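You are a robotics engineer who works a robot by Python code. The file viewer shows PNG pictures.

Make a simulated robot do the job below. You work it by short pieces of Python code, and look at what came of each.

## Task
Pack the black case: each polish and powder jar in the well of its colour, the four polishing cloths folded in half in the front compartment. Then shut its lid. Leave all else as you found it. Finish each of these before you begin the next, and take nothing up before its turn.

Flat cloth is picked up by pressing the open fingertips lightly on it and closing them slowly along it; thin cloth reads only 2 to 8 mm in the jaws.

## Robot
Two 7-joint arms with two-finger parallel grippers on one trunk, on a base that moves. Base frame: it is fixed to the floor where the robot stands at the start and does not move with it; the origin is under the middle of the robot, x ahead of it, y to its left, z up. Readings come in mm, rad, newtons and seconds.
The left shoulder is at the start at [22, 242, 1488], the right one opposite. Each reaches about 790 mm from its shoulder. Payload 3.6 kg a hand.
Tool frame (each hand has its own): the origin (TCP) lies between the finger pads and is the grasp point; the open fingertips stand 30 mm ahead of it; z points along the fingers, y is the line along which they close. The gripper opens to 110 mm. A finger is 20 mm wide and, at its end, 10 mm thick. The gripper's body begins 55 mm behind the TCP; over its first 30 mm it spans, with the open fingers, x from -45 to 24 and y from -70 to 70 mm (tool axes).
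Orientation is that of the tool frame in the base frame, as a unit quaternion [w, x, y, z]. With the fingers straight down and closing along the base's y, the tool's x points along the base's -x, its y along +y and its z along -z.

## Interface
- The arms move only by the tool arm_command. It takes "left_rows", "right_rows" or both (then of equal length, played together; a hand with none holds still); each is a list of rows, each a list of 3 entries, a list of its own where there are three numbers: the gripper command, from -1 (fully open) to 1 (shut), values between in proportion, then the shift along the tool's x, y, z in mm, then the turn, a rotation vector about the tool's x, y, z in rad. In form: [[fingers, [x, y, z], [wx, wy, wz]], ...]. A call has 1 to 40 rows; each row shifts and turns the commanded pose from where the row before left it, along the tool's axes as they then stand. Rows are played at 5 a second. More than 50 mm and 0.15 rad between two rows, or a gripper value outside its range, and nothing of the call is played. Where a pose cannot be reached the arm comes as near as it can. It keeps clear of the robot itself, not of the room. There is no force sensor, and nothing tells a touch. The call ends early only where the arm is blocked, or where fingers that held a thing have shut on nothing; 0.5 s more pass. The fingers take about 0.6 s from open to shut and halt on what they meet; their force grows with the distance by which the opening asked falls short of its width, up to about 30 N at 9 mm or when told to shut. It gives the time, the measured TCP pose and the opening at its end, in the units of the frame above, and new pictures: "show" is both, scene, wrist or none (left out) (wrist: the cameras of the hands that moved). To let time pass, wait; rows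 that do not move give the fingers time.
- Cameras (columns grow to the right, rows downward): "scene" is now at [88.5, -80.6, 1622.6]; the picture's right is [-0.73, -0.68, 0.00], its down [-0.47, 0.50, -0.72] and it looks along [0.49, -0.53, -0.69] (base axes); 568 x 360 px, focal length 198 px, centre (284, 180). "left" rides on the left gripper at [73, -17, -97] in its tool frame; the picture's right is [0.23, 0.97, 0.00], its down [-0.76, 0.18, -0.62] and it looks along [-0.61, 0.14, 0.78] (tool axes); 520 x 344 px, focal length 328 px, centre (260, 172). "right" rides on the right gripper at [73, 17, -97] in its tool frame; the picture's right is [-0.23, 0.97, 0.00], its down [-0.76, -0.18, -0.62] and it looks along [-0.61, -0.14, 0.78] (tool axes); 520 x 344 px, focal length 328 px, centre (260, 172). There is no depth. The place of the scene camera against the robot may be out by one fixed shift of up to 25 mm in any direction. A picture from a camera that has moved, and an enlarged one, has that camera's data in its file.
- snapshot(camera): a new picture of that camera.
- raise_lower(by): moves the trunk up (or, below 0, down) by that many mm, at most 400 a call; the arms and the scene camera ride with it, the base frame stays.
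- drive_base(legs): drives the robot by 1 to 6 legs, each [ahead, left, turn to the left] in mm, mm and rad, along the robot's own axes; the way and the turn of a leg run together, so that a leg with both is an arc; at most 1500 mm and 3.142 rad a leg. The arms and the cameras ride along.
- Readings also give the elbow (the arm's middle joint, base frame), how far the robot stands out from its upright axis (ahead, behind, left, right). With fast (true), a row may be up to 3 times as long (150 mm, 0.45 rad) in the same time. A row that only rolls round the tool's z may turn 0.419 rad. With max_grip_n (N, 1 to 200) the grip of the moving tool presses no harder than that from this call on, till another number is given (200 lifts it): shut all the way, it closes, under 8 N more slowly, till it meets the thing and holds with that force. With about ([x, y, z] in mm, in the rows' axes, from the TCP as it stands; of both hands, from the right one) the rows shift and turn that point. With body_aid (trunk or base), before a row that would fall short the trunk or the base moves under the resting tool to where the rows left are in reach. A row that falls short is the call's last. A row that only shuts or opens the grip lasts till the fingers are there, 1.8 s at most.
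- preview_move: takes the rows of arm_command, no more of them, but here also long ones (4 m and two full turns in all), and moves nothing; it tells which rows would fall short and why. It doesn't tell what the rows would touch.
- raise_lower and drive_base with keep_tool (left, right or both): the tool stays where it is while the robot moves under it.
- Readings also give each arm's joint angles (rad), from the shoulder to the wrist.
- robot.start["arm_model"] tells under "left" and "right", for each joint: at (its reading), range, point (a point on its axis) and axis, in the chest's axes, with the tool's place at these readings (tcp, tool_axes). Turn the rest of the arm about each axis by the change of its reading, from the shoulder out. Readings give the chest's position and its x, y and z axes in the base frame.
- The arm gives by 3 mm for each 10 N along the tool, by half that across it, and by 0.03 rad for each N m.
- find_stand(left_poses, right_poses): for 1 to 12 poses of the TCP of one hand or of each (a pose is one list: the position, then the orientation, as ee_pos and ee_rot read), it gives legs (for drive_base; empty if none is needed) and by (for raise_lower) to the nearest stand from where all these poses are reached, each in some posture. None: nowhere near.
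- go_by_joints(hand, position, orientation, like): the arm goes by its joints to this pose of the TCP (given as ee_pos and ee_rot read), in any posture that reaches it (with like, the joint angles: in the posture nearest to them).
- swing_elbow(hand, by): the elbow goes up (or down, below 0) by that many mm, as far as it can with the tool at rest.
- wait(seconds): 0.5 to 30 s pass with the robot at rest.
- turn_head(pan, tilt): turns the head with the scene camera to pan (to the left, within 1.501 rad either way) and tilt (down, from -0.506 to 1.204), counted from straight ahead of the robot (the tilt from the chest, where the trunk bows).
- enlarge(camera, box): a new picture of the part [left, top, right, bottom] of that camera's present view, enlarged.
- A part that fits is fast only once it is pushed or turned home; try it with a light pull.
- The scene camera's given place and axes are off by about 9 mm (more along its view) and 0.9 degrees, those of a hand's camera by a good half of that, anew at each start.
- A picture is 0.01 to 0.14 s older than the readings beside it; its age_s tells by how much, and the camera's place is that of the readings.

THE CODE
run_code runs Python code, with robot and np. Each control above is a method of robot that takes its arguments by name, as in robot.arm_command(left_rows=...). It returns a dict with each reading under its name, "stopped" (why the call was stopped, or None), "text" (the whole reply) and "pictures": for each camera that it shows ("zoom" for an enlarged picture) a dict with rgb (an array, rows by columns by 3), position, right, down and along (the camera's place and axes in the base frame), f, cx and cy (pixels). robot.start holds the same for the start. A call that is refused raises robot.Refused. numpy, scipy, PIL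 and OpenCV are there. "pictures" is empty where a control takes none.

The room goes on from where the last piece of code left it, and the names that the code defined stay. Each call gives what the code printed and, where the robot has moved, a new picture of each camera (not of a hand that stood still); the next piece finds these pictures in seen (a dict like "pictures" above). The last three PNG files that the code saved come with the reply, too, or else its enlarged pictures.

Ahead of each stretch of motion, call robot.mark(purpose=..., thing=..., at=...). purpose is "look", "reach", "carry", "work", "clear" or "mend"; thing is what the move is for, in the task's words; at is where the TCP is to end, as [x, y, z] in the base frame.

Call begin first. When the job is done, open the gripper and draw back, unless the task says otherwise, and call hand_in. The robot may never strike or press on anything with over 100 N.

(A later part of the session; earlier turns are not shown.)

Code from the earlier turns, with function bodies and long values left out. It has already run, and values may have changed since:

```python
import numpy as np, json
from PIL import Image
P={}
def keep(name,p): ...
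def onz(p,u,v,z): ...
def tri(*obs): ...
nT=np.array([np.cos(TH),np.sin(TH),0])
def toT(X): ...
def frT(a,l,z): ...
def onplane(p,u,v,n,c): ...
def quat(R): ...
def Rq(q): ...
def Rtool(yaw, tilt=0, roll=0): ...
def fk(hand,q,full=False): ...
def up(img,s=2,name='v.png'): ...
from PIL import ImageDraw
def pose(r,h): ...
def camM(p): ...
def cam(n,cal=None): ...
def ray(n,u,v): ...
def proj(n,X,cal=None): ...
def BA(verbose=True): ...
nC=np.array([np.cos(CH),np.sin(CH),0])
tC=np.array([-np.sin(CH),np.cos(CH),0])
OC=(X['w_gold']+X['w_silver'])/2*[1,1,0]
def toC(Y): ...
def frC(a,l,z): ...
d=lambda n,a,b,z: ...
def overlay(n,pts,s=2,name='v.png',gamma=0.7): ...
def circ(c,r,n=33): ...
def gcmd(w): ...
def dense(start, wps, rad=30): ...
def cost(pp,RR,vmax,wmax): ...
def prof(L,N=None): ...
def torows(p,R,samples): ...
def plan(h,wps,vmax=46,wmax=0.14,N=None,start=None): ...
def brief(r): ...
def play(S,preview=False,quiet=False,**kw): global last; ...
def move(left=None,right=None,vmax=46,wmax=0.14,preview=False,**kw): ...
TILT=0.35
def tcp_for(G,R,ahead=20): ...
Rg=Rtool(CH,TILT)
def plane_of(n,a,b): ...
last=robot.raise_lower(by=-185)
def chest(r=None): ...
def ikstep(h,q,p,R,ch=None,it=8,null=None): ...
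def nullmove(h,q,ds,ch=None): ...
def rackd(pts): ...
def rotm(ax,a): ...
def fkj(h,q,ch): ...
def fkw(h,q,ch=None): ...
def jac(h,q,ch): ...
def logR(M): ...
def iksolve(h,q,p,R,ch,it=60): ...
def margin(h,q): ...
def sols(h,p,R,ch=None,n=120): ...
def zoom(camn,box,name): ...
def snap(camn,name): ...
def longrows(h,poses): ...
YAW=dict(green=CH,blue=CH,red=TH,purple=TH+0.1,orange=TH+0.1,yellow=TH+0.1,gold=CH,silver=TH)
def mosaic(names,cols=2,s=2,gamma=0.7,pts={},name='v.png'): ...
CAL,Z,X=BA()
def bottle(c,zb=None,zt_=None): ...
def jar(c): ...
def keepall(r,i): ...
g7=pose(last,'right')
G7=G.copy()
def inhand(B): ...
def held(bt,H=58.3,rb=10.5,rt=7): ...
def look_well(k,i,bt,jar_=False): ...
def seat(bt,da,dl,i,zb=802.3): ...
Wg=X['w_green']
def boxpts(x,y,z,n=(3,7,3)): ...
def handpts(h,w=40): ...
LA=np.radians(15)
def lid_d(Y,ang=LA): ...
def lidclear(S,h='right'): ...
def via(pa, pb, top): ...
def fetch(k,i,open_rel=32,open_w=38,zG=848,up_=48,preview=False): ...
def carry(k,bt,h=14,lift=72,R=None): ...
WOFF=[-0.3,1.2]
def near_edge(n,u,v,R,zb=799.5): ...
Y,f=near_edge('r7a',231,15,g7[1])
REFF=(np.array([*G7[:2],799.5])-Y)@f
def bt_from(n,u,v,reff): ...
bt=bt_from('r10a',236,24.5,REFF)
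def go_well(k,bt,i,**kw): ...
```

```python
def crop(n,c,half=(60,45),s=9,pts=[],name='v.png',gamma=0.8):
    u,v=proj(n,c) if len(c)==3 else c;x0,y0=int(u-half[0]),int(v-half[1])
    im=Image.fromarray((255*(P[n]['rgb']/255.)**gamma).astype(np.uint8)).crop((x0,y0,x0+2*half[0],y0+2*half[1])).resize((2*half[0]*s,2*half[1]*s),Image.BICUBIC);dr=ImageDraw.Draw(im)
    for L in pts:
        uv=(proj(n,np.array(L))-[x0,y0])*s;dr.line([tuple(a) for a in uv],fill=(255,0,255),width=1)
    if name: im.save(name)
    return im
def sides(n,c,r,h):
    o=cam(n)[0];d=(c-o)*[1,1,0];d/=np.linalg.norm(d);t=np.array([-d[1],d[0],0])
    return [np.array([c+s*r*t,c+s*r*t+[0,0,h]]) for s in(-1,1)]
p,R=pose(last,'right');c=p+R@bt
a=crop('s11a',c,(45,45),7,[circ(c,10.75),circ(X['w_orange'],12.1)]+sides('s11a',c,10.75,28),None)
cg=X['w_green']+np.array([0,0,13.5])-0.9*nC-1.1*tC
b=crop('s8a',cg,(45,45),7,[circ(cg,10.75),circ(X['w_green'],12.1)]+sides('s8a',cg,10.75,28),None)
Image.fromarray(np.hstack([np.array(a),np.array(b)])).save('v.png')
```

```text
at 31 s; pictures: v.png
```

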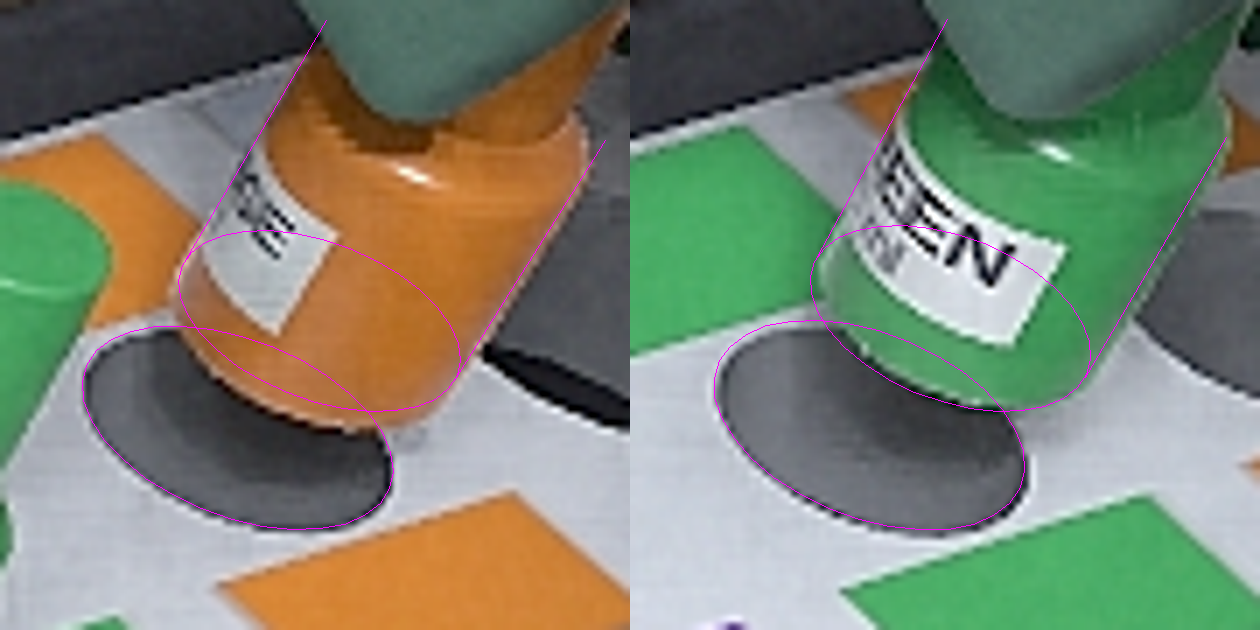

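```python
seat(bt,1.1,0.65,12,zb=803.3);look_well('orange',12,bt)
```

```text
left T [551.6 329.8 978.8] w 110.0 elb [ 317.7  545.7 1195.8] [0.43, 1.58, -0.45, 2.51, 1.73, -1.6, 1.45]
right T [ 653.3 -674.1  868.4] w 13.7 elb [ 458.5 -413.7  994.8] [0.78, 0.47, 0.99, 1.14, 2.44, 2.04, 1.49]
t 32.4 stopped None chest [256.2, -79.4, 1200.9]
>> right joints allow a turn about the tool's z of: [1.745, -4.712]
short by [ 0.7  0.9 -0.9]
bottom-well in case axes [  0.4   2.  -16.9]
at 32 s; pictures: scene, right, a.png, b.png
```

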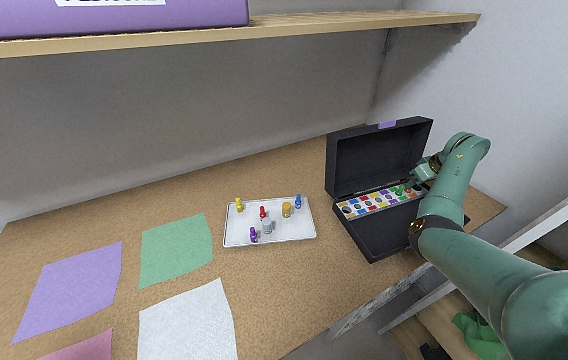

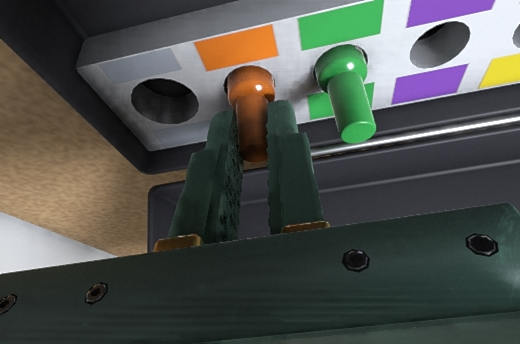

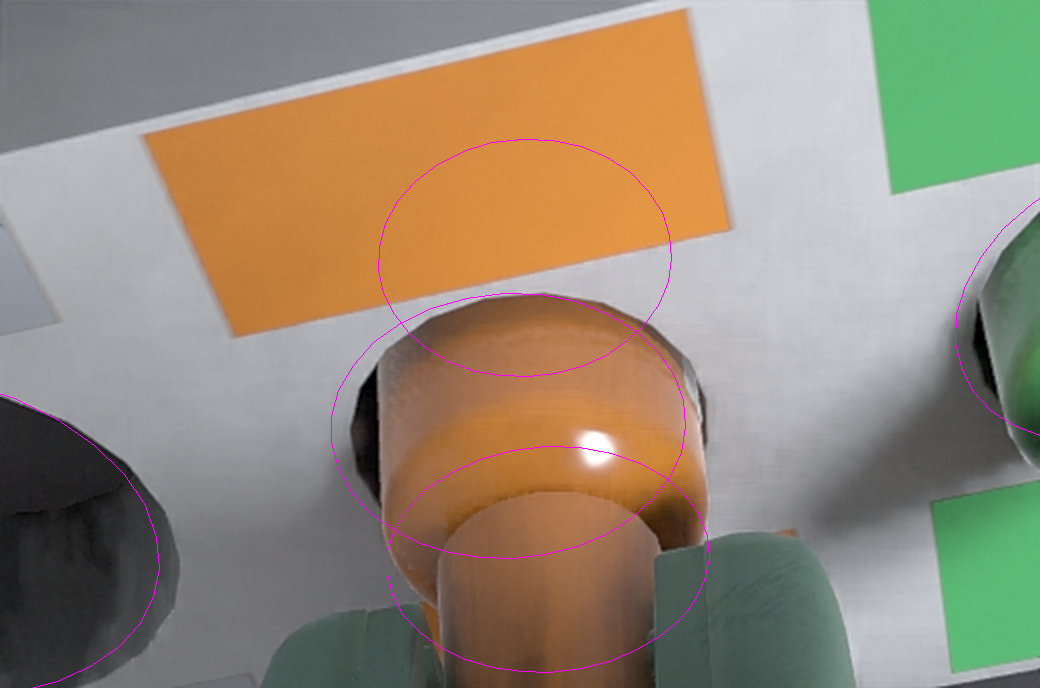

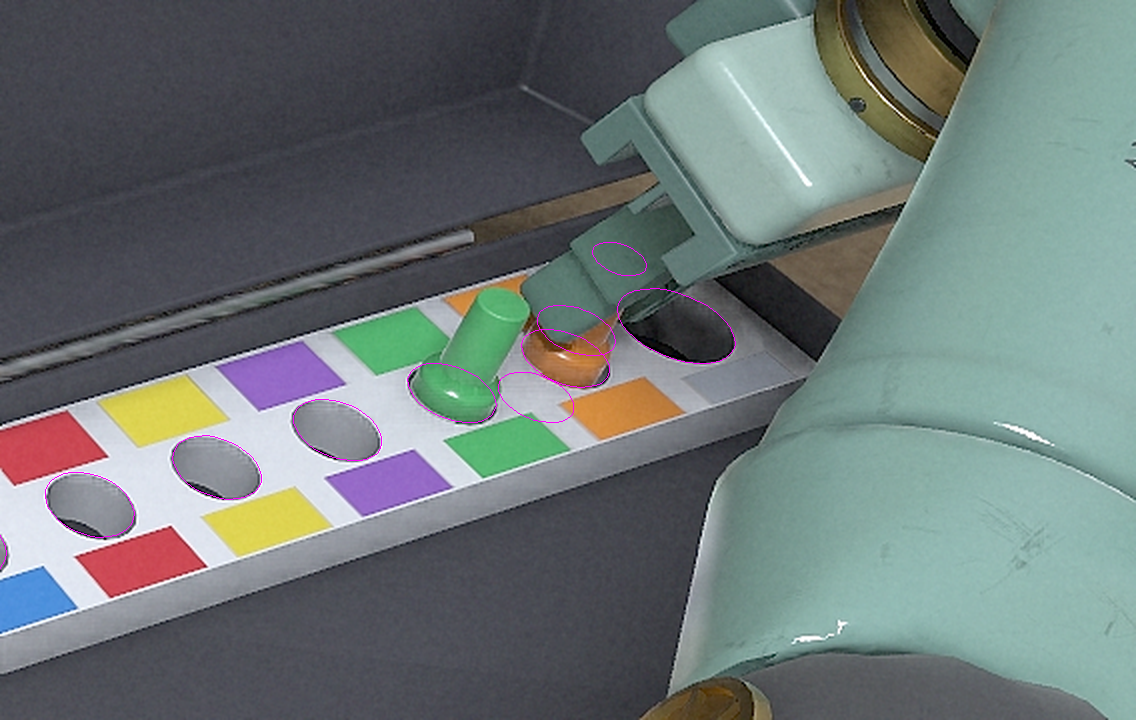

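```python
WOFF=[0.2,1.5]
bt=fetch('purple',13)
```

```text
lid clearance 32.5
16 rows: every row is in reach
left T [551.7 330.  978.7] w 110.0 elb [ 317.7  545.7 1195.8] [0.43, 1.58, -0.45, 2.51, 1.74, -1.6, 1.45]
right T [ 720.5 -116.2  866.2] w 13.7 elb [ 406.8 -191.6  913.7] [0.44, -0.16, -0.27, 1.8, 2.2, 2.25, 2.48]
t 38.3 stopped None chest [256.4, -79.3, 1200.5]
>> right joints allow a turn about the tool's z of: [0.0, -6.109]
off [ 0.7  0.1 -0.6]
at 38 s; pictures: scene, right, a.png, b.png
```

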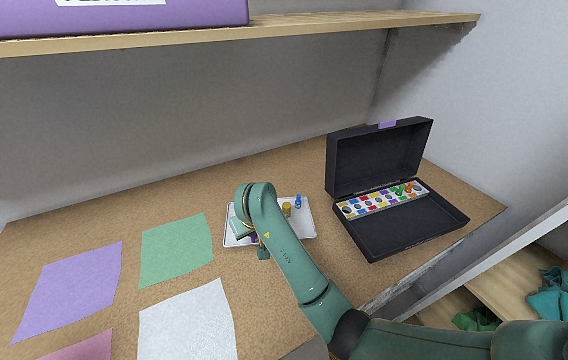

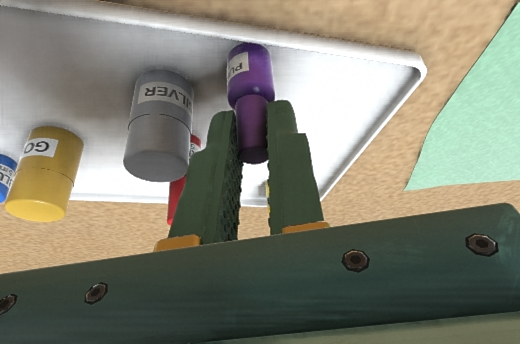

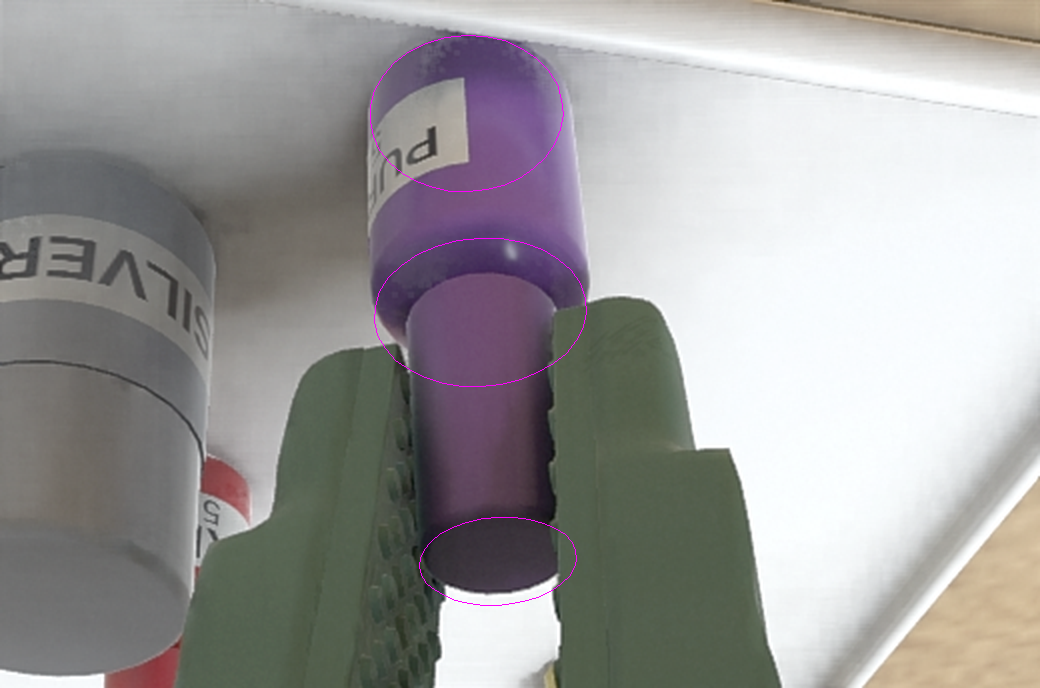

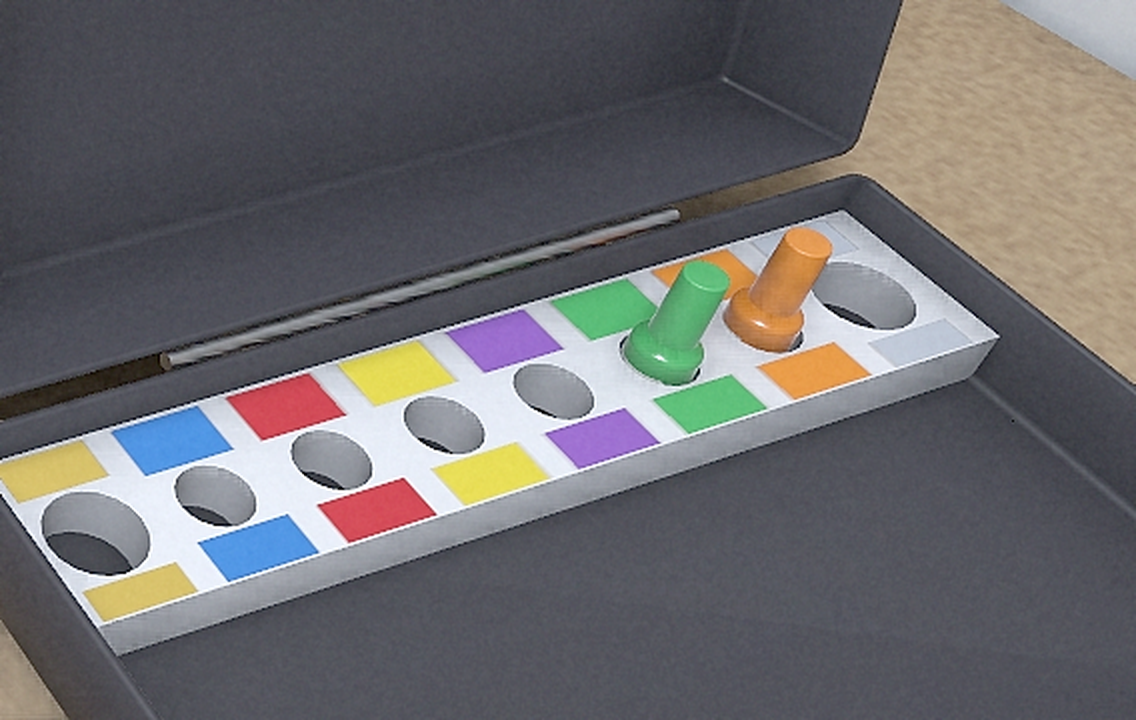

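```python
print(bt);bt=bt_from('r13a',235,16,REFF);print(bt)
def look_well(k,i,bt,jar_=False):
    p,R=pose(last,'right');c=p+R@bt;W=X['w_'+k];rb=14.5 if jar_ else 10.75;rw=16.1 if jar_ else 12.1
    uv=proj('r%d'%i,(c+W)/2);zoom('right',[max(uv[0]-75,0),max(uv[1]-50,0),max(uv[0]-75,0)+150,max(uv[1]-50,0)+99],'r%da'%i)
    uv=proj('s%d'%i,(c+W)/2+[0,0,10]);zoom('scene',[uv[0]-47,uv[1]-30,uv[0]+47,uv[1]+30],'s%da'%i)
    L=[circ(W,rw),circ(c,rb)]
    overlay('r%da'%i,L+sides('r%da'%i,c,rb,28),name='a.png');crop('s%da'%i,c,(75,55),7,L+sides('s%da'%i,c,rb,28),'b.png');print('bottom-well in case axes',toC(c)-toC(W))
go_well('purple',bt,14)
```

```text
[17.1  0.  64.8]
[18.6  0.  64.2]
lid clearance 32.7
15 rows: every row is in reach
left T [551.9 329.9 978.8] w 110.0 elb [ 317.7  545.7 1195.8] [0.43, 1.58, -0.45, 2.51, 1.74, -1.6, 1.45]
right T [ 663.4 -590.9  899.1] w 13.7 elb [ 422.1 -391.5  954.1] [0.56, 0.41, 0.73, 1.53, 2.5, 2.34, 1.65]
t 41.8 stopped None chest [256.5, -79.4, 1200.7]
>> right joints allow a turn about the tool's z of: [1.92, -4.887]
bottom-well in case axes [ 0.6  1.6 13.1]
at 42 s; pictures: scene, right, a.png, b.png
```

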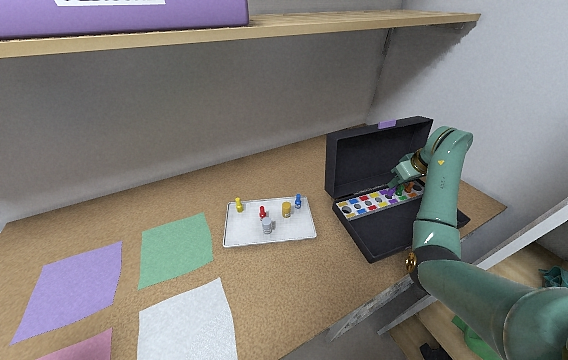

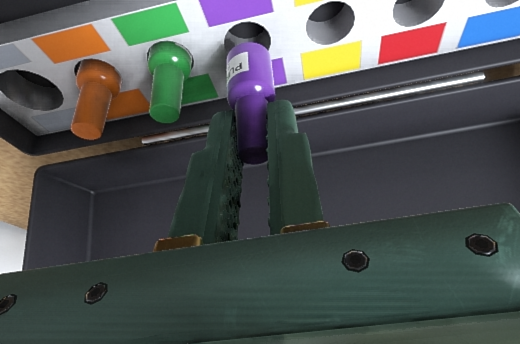

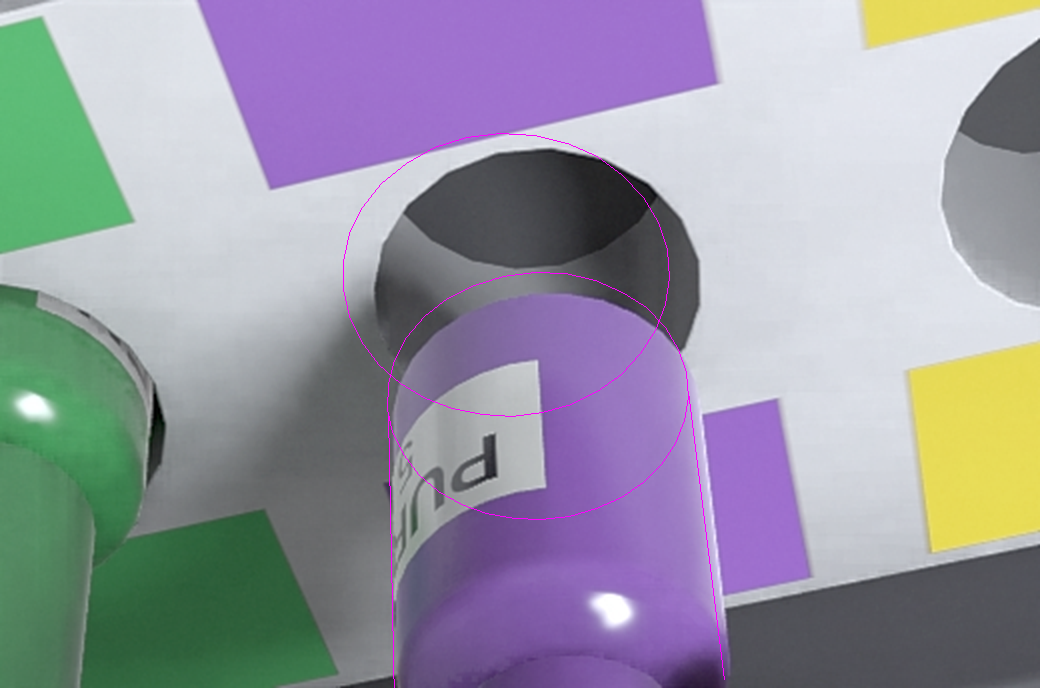

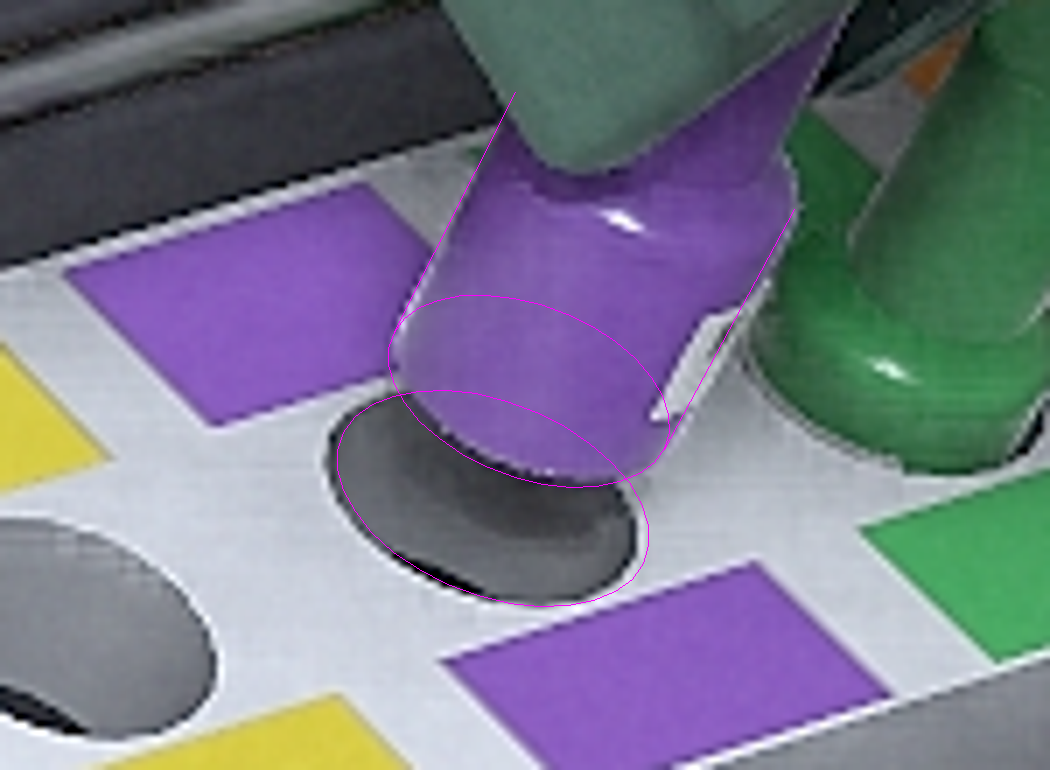

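```python
seat(bt,-0.5,0.3,15,zb=801.3);look_well('purple',15,bt)
```

```text
left T [551.6 329.8 978.8] w 110.0 elb [ 317.7  545.7 1195.8] [0.43, 1.58, -0.45, 2.52, 1.74, -1.6, 1.45]
right T [ 663.6 -590.3  868.5] w 13.7 elb [ 433.6 -368.7  948. ] [0.6, 0.32, 0.82, 1.48, 2.46, 2.22, 1.61]
t 43.4 stopped None chest [256.3, -79.6, 1200.3]
>> right joints allow a turn about the tool's z of: [1.745, -4.887]
short by [0.7 0.3 0.5]
bottom-well in case axes [  0.6   2.3 -17.5]
at 43 s; pictures: scene, right, a.png, b.png
```

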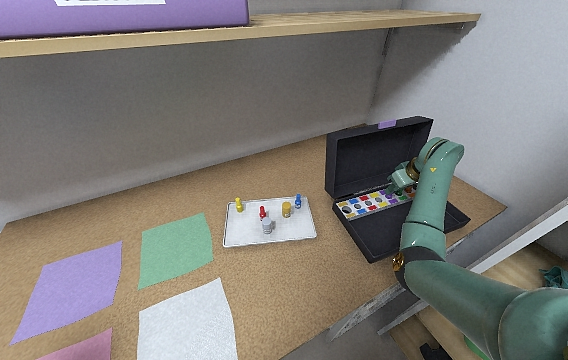

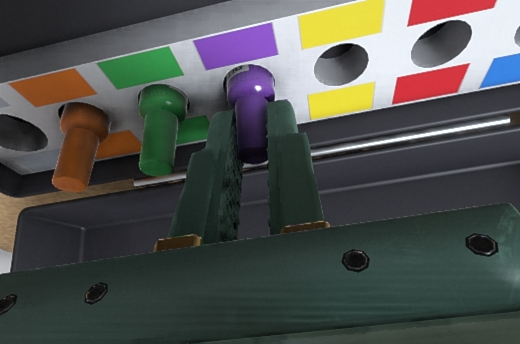

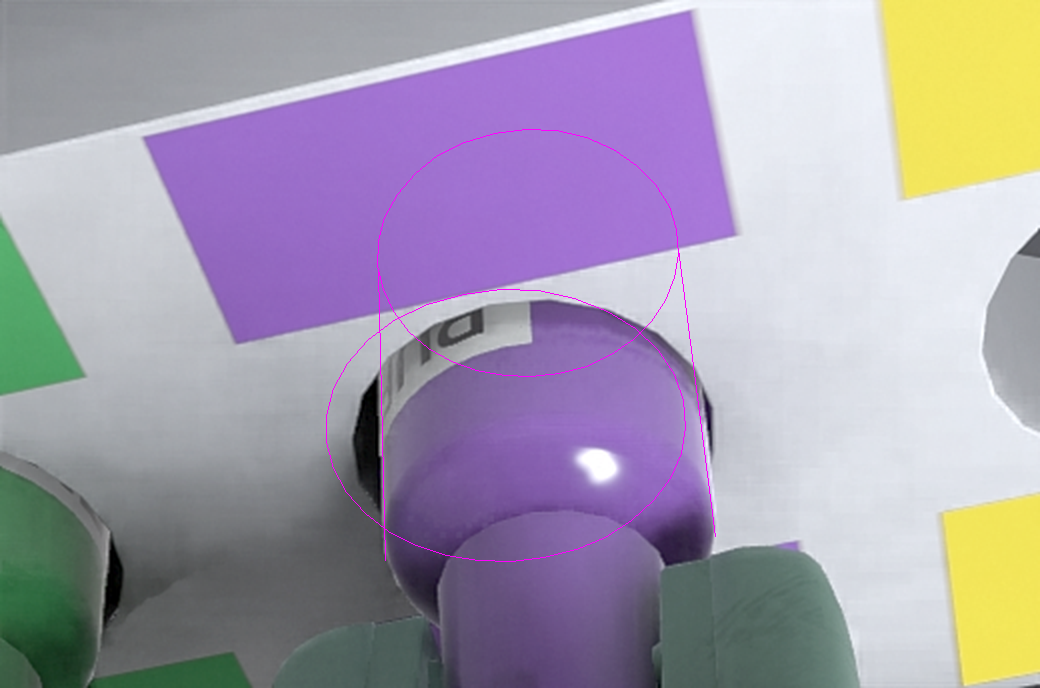

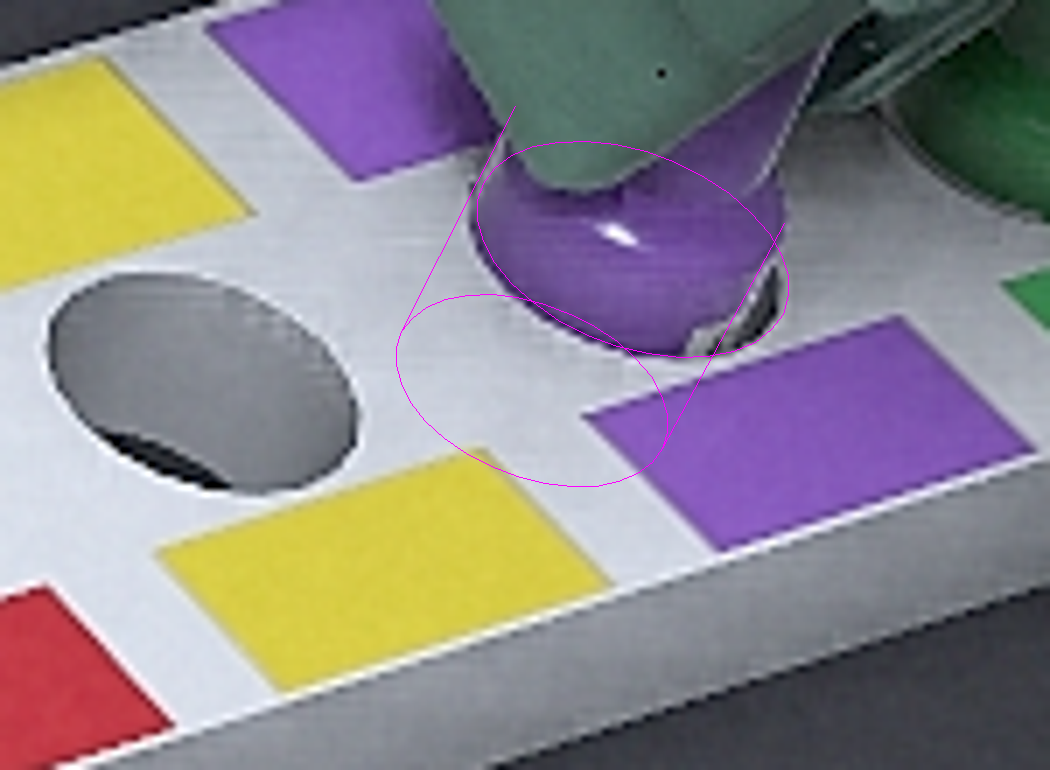

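```python
WOFF=[0.0,1.3]
bt=fetch('yellow',16)
```

```text
lid clearance 31.4
15 rows: every row is in reach
left T [551.8 330.  978.6] w 110.0 elb [ 317.7  545.7 1195.8] [0.43, 1.58, -0.45, 2.51, 1.73, -1.6, 1.45]
right T [ 847.8 -109.9  867.4] w 13.7 elb [ 501.3 -157.6  989.9] [0.83, -0.3, 0.0, 1.15, 2.31, 1.83, 2.59]
t 49.2 stopped None chest [256.5, -79.3, 1201.0]
>> right joints allow a turn about the tool's z of: [0.349, -5.934]
off [2.2 0.1 0.6]
at 49 s; pictures: scene, right, a.png, b.png
```

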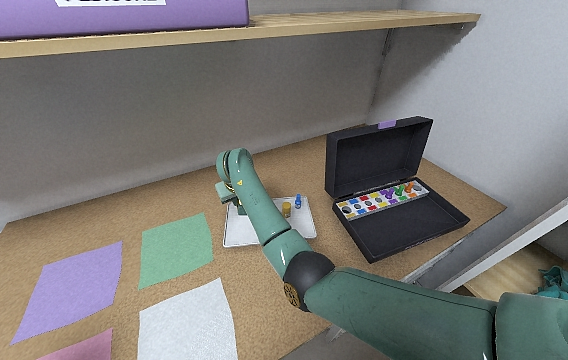

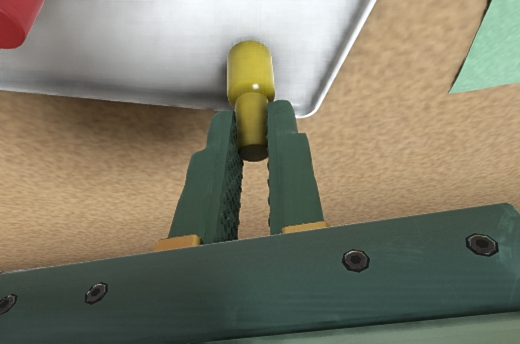

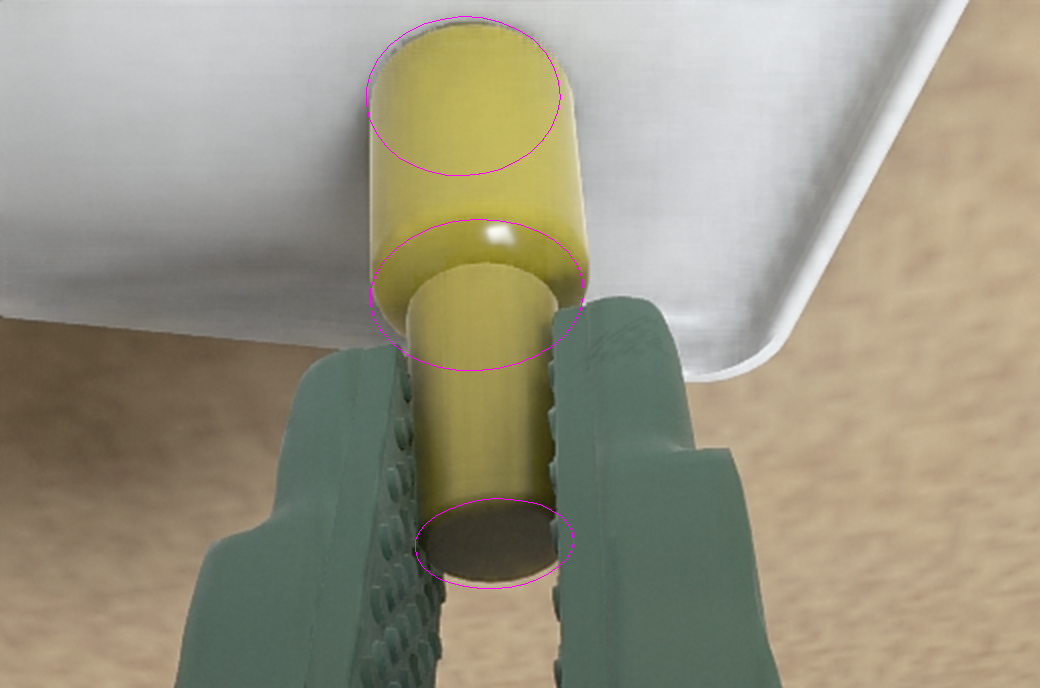

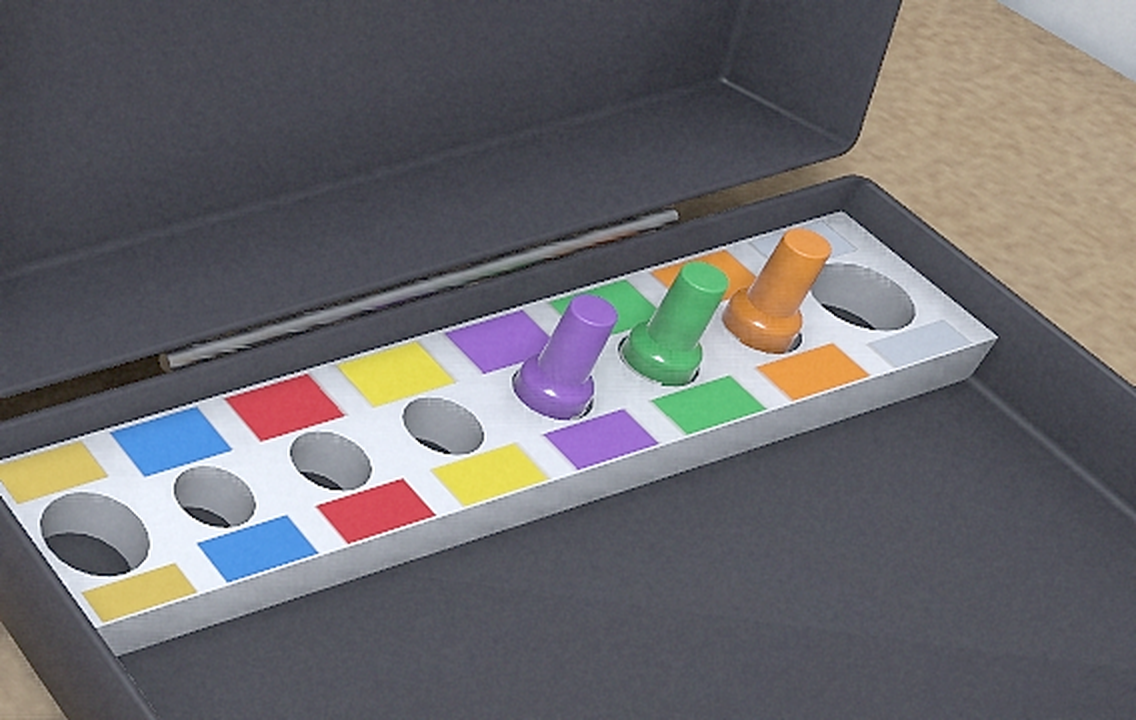

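```python
print(bt);bt=bt_from('r16a',235,11,REFF);print(bt)
go_well('yellow',bt,17)
```

```text
[19.   0.  65.4]
[19.4  0.  65.2]
lid clearance 32.8
15 rows: every row is in reach
left T [551.6 329.7 978.8] w 110.0 elb [ 317.7  545.7 1195.8] [0.43, 1.58, -0.45, 2.51, 1.73, -1.6, 1.45]
right T [ 668.4 -550.5  899.8] w 13.7 elb [ 411.6 -375.9  941.1] [0.51, 0.36, 0.66, 1.66, 2.5, 2.38, 1.72]
t 52.8 stopped None chest [256.2, -79.5, 1200.9]
>> right joints allow a turn about the tool's z of: [1.92, -5.061]
bottom-well in case axes [ 1.2 -0.1 12.6]
at 53 s; pictures: scene, right, a.png, b.png
```

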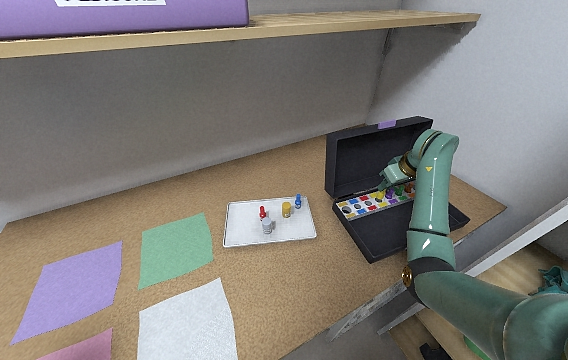

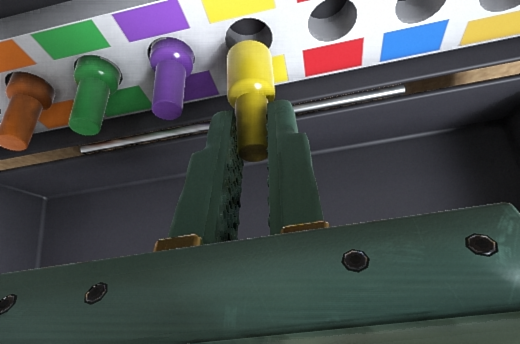

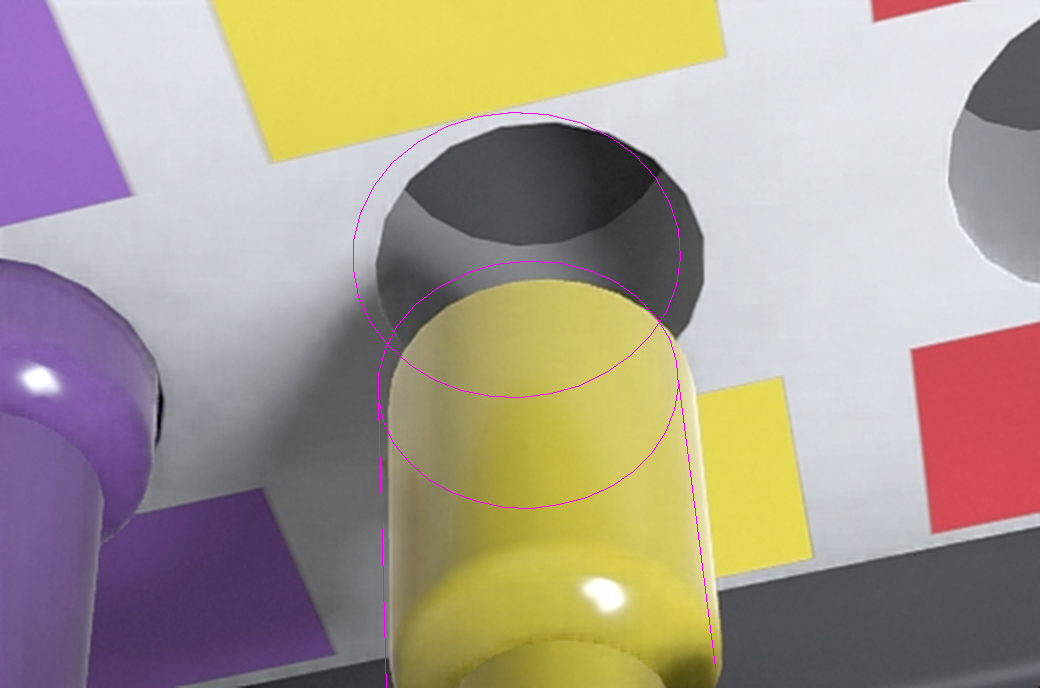

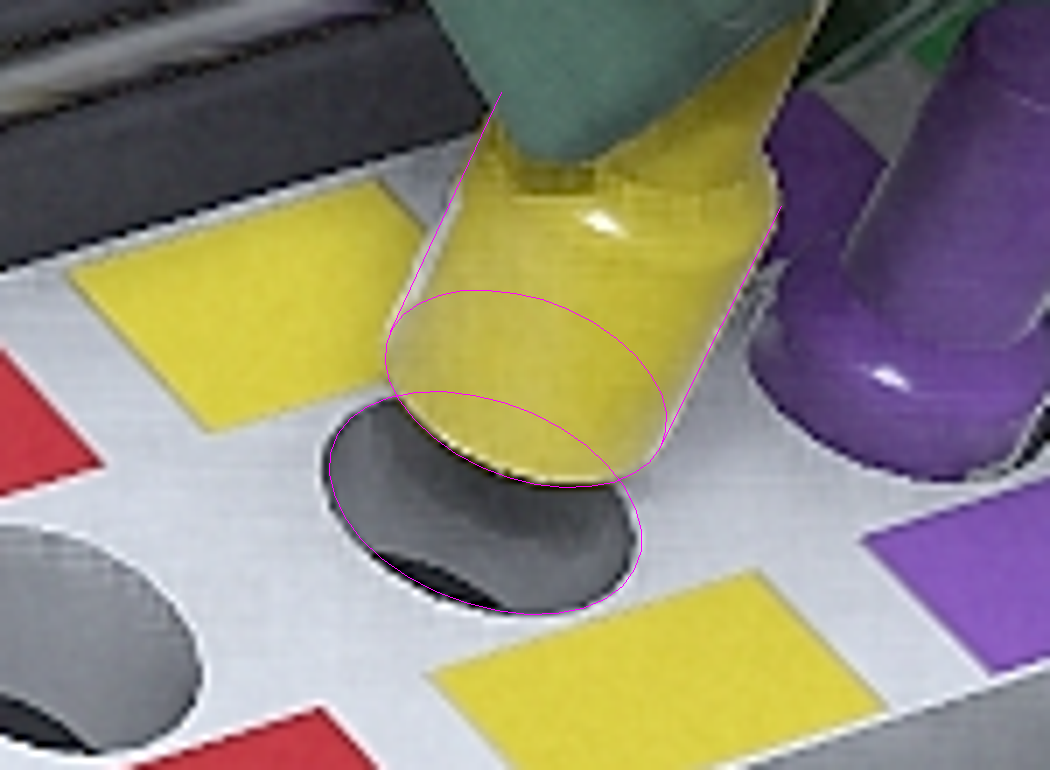

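```python
seat(bt,-1.8,0.7,18,zb=801.3);look_well('yellow',18,bt)
```

```text
left T [551.6 329.7 978.8] w 110.0 elb [ 317.7  545.7 1195.8] [0.43, 1.58, -0.45, 2.51, 1.74, -1.6, 1.45]
right T [ 666.6 -548.9  869.4] w 13.7 elb [ 414.2 -354.4  932. ] [0.51, 0.28, 0.72, 1.62, 2.5, 2.26, 1.72]
t 54.4 stopped None chest [256.3, -79.6, 1200.6]
>> right joints allow a turn about the tool's z of: [1.745, -5.061]
short by [-0.1  0.7  0.2]
bottom-well in case axes [ -0.8   1.3 -17.8]
at 54 s; pictures: scene, right, a.png, b.png
```

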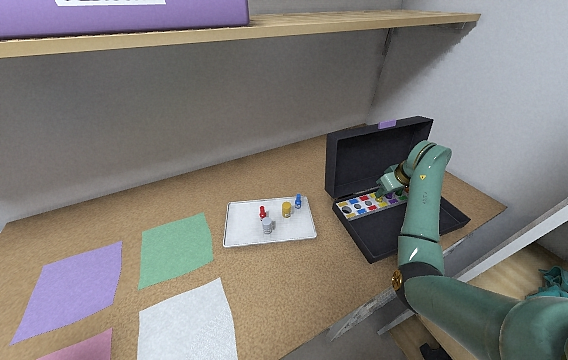

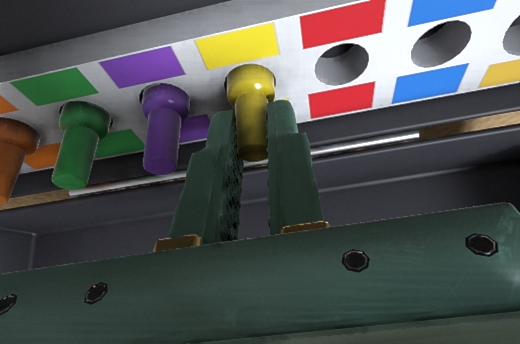

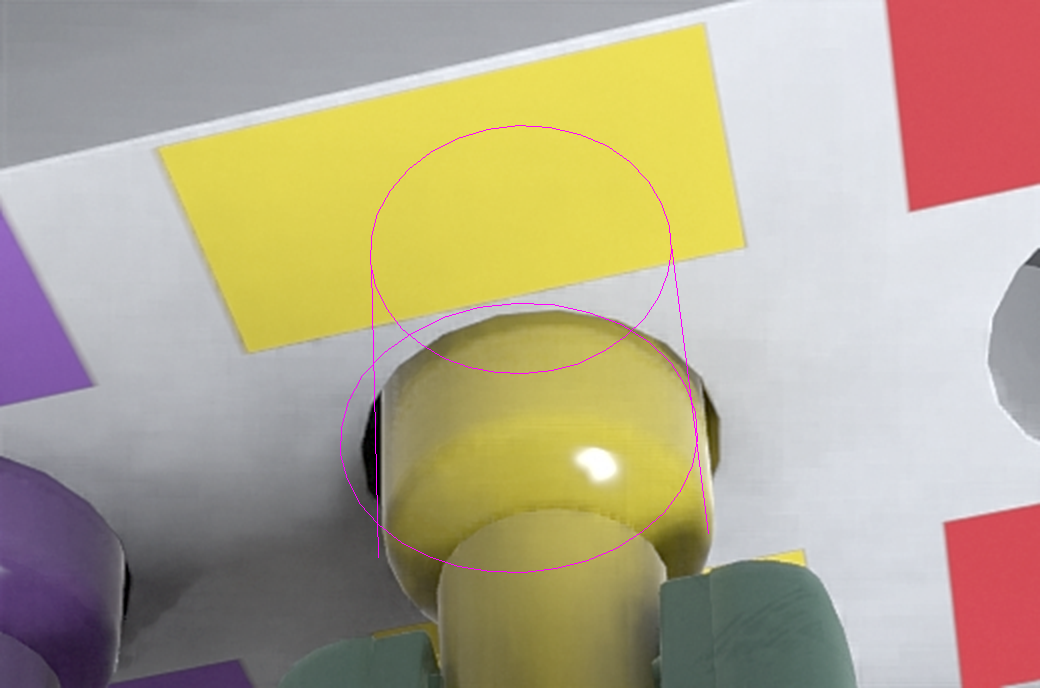

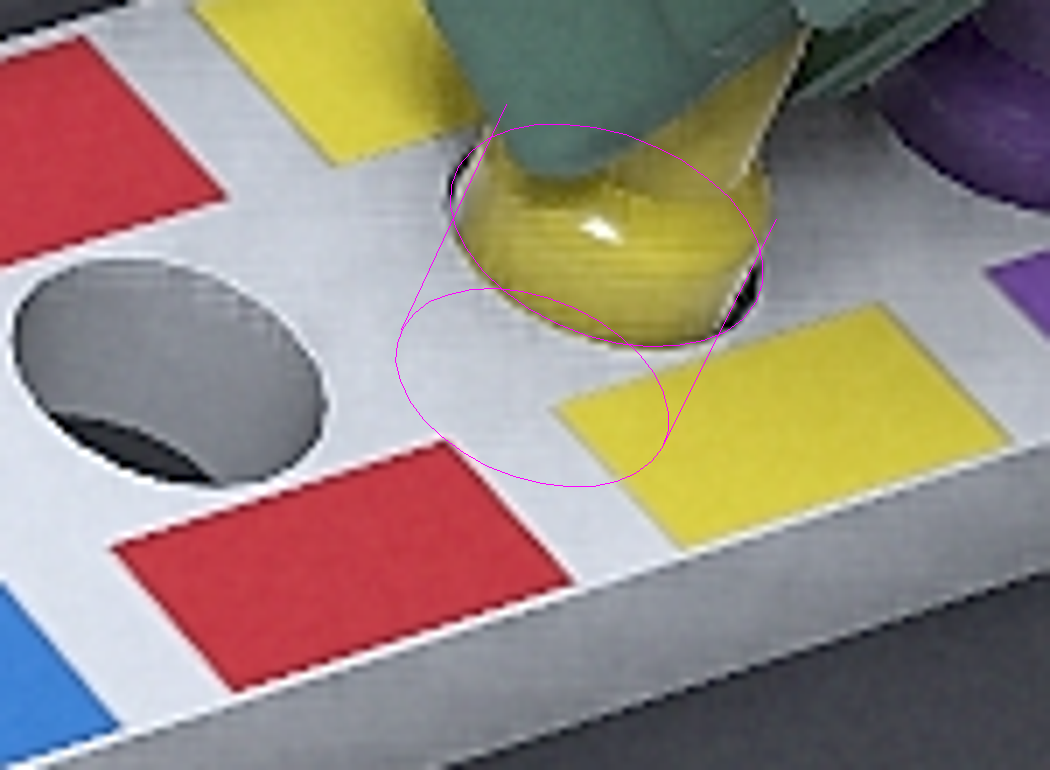

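```python
WOFF=[-0.6,1.3]
bt=fetch('red',19)
```

```text
lid clearance 32.4
13 rows: every row is in reach
left T [551.7 330.  978.7] w 110.0 elb [ 317.7  545.7 1195.8] [0.43, 1.58, -0.45, 2.51, 1.73, -1.6, 1.45]
right T [ 780.1 -168.2  866.9] w 13.7 elb [ 447.4 -188.2  937.1] [0.59, -0.19, -0.06, 1.59, 2.23, 2.11, 2.47]
t 60.1 stopped None chest [256.3, -79.3, 1201.1]
>> right joints allow a turn about the tool's z of: [0.175, -5.934]
off [ 1.9 -0.3  0.1]
at 60 s; pictures: scene, right, a.png, b.png
```

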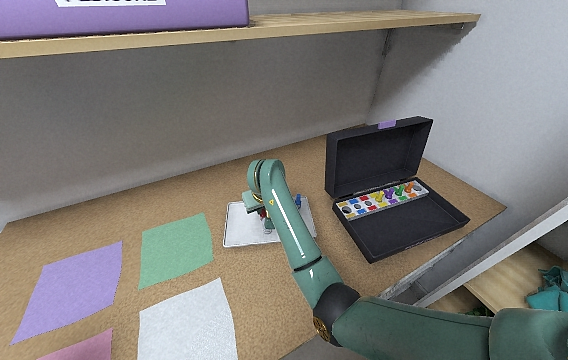

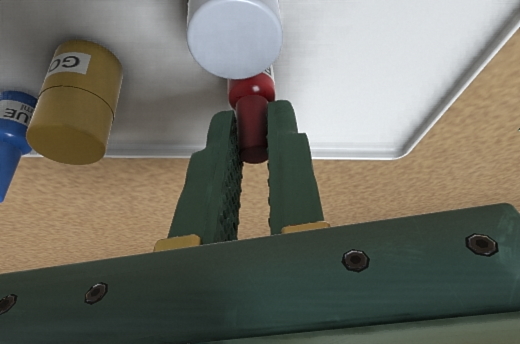

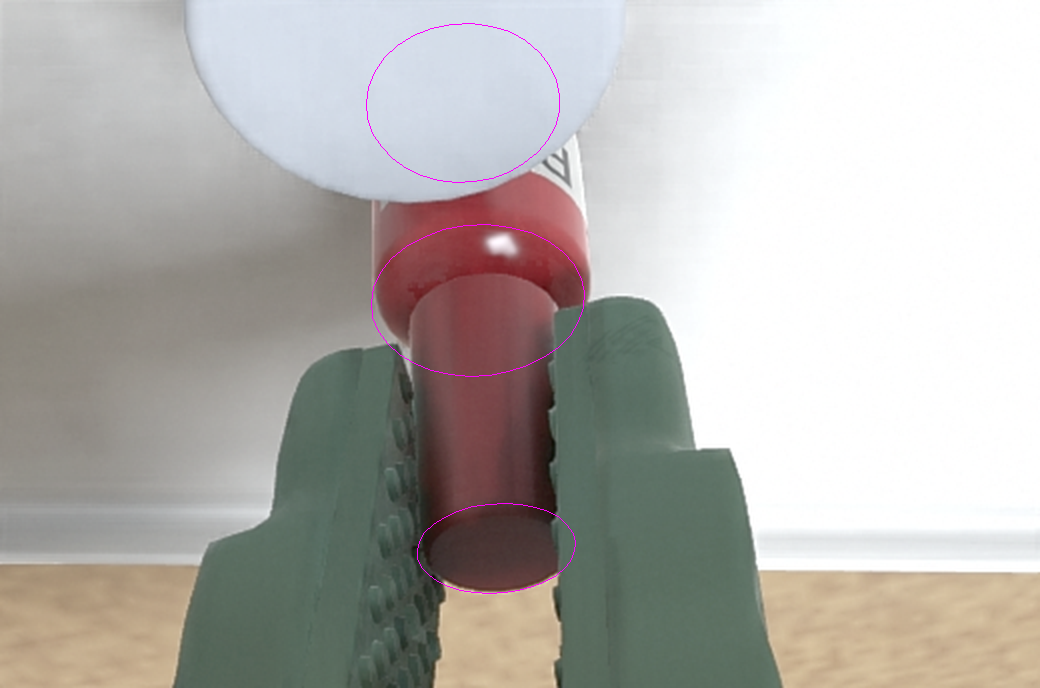

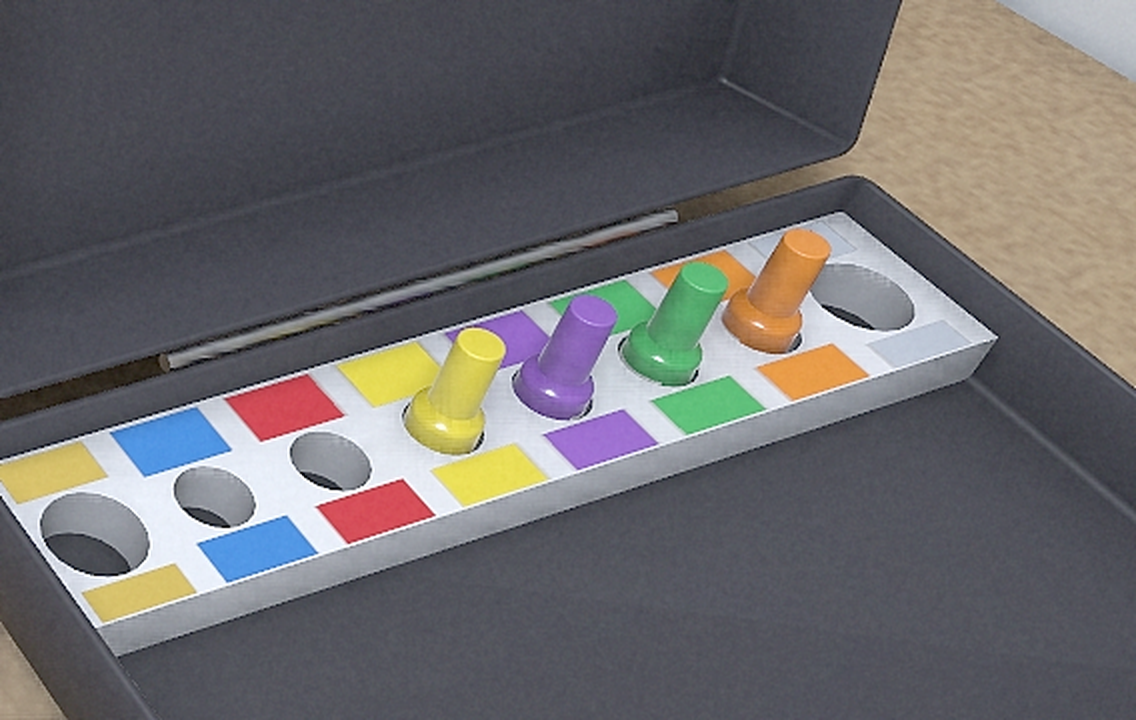

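```python
print(bt);bt=np.array([18.4,0,64.9])
go_well('red',bt,20)
```

```text
[18.3  0.  65.1]
lid clearance 33.4
12 rows: every row is in reach
left T [551.6 329.8 978.8] w 110.0 elb [ 317.7  545.7 1195.8] [0.43, 1.58, -0.45, 2.51, 1.73, -1.6, 1.45]
right T [ 671.4 -505.9  900. ] w 13.7 elb [ 404.2 -356.4  928. ] [0.46, 0.3, 0.58, 1.78, 2.44, 2.44, 1.78]
t 63.0 stopped None chest [256.3, -79.5, 1200.6]
>> right joints allow a turn about the tool's z of: [1.745, -5.061]
bottom-well in case axes [-0.3  1.4 13.4]
at 63 s; pictures: scene, right, a.png, b.png
```

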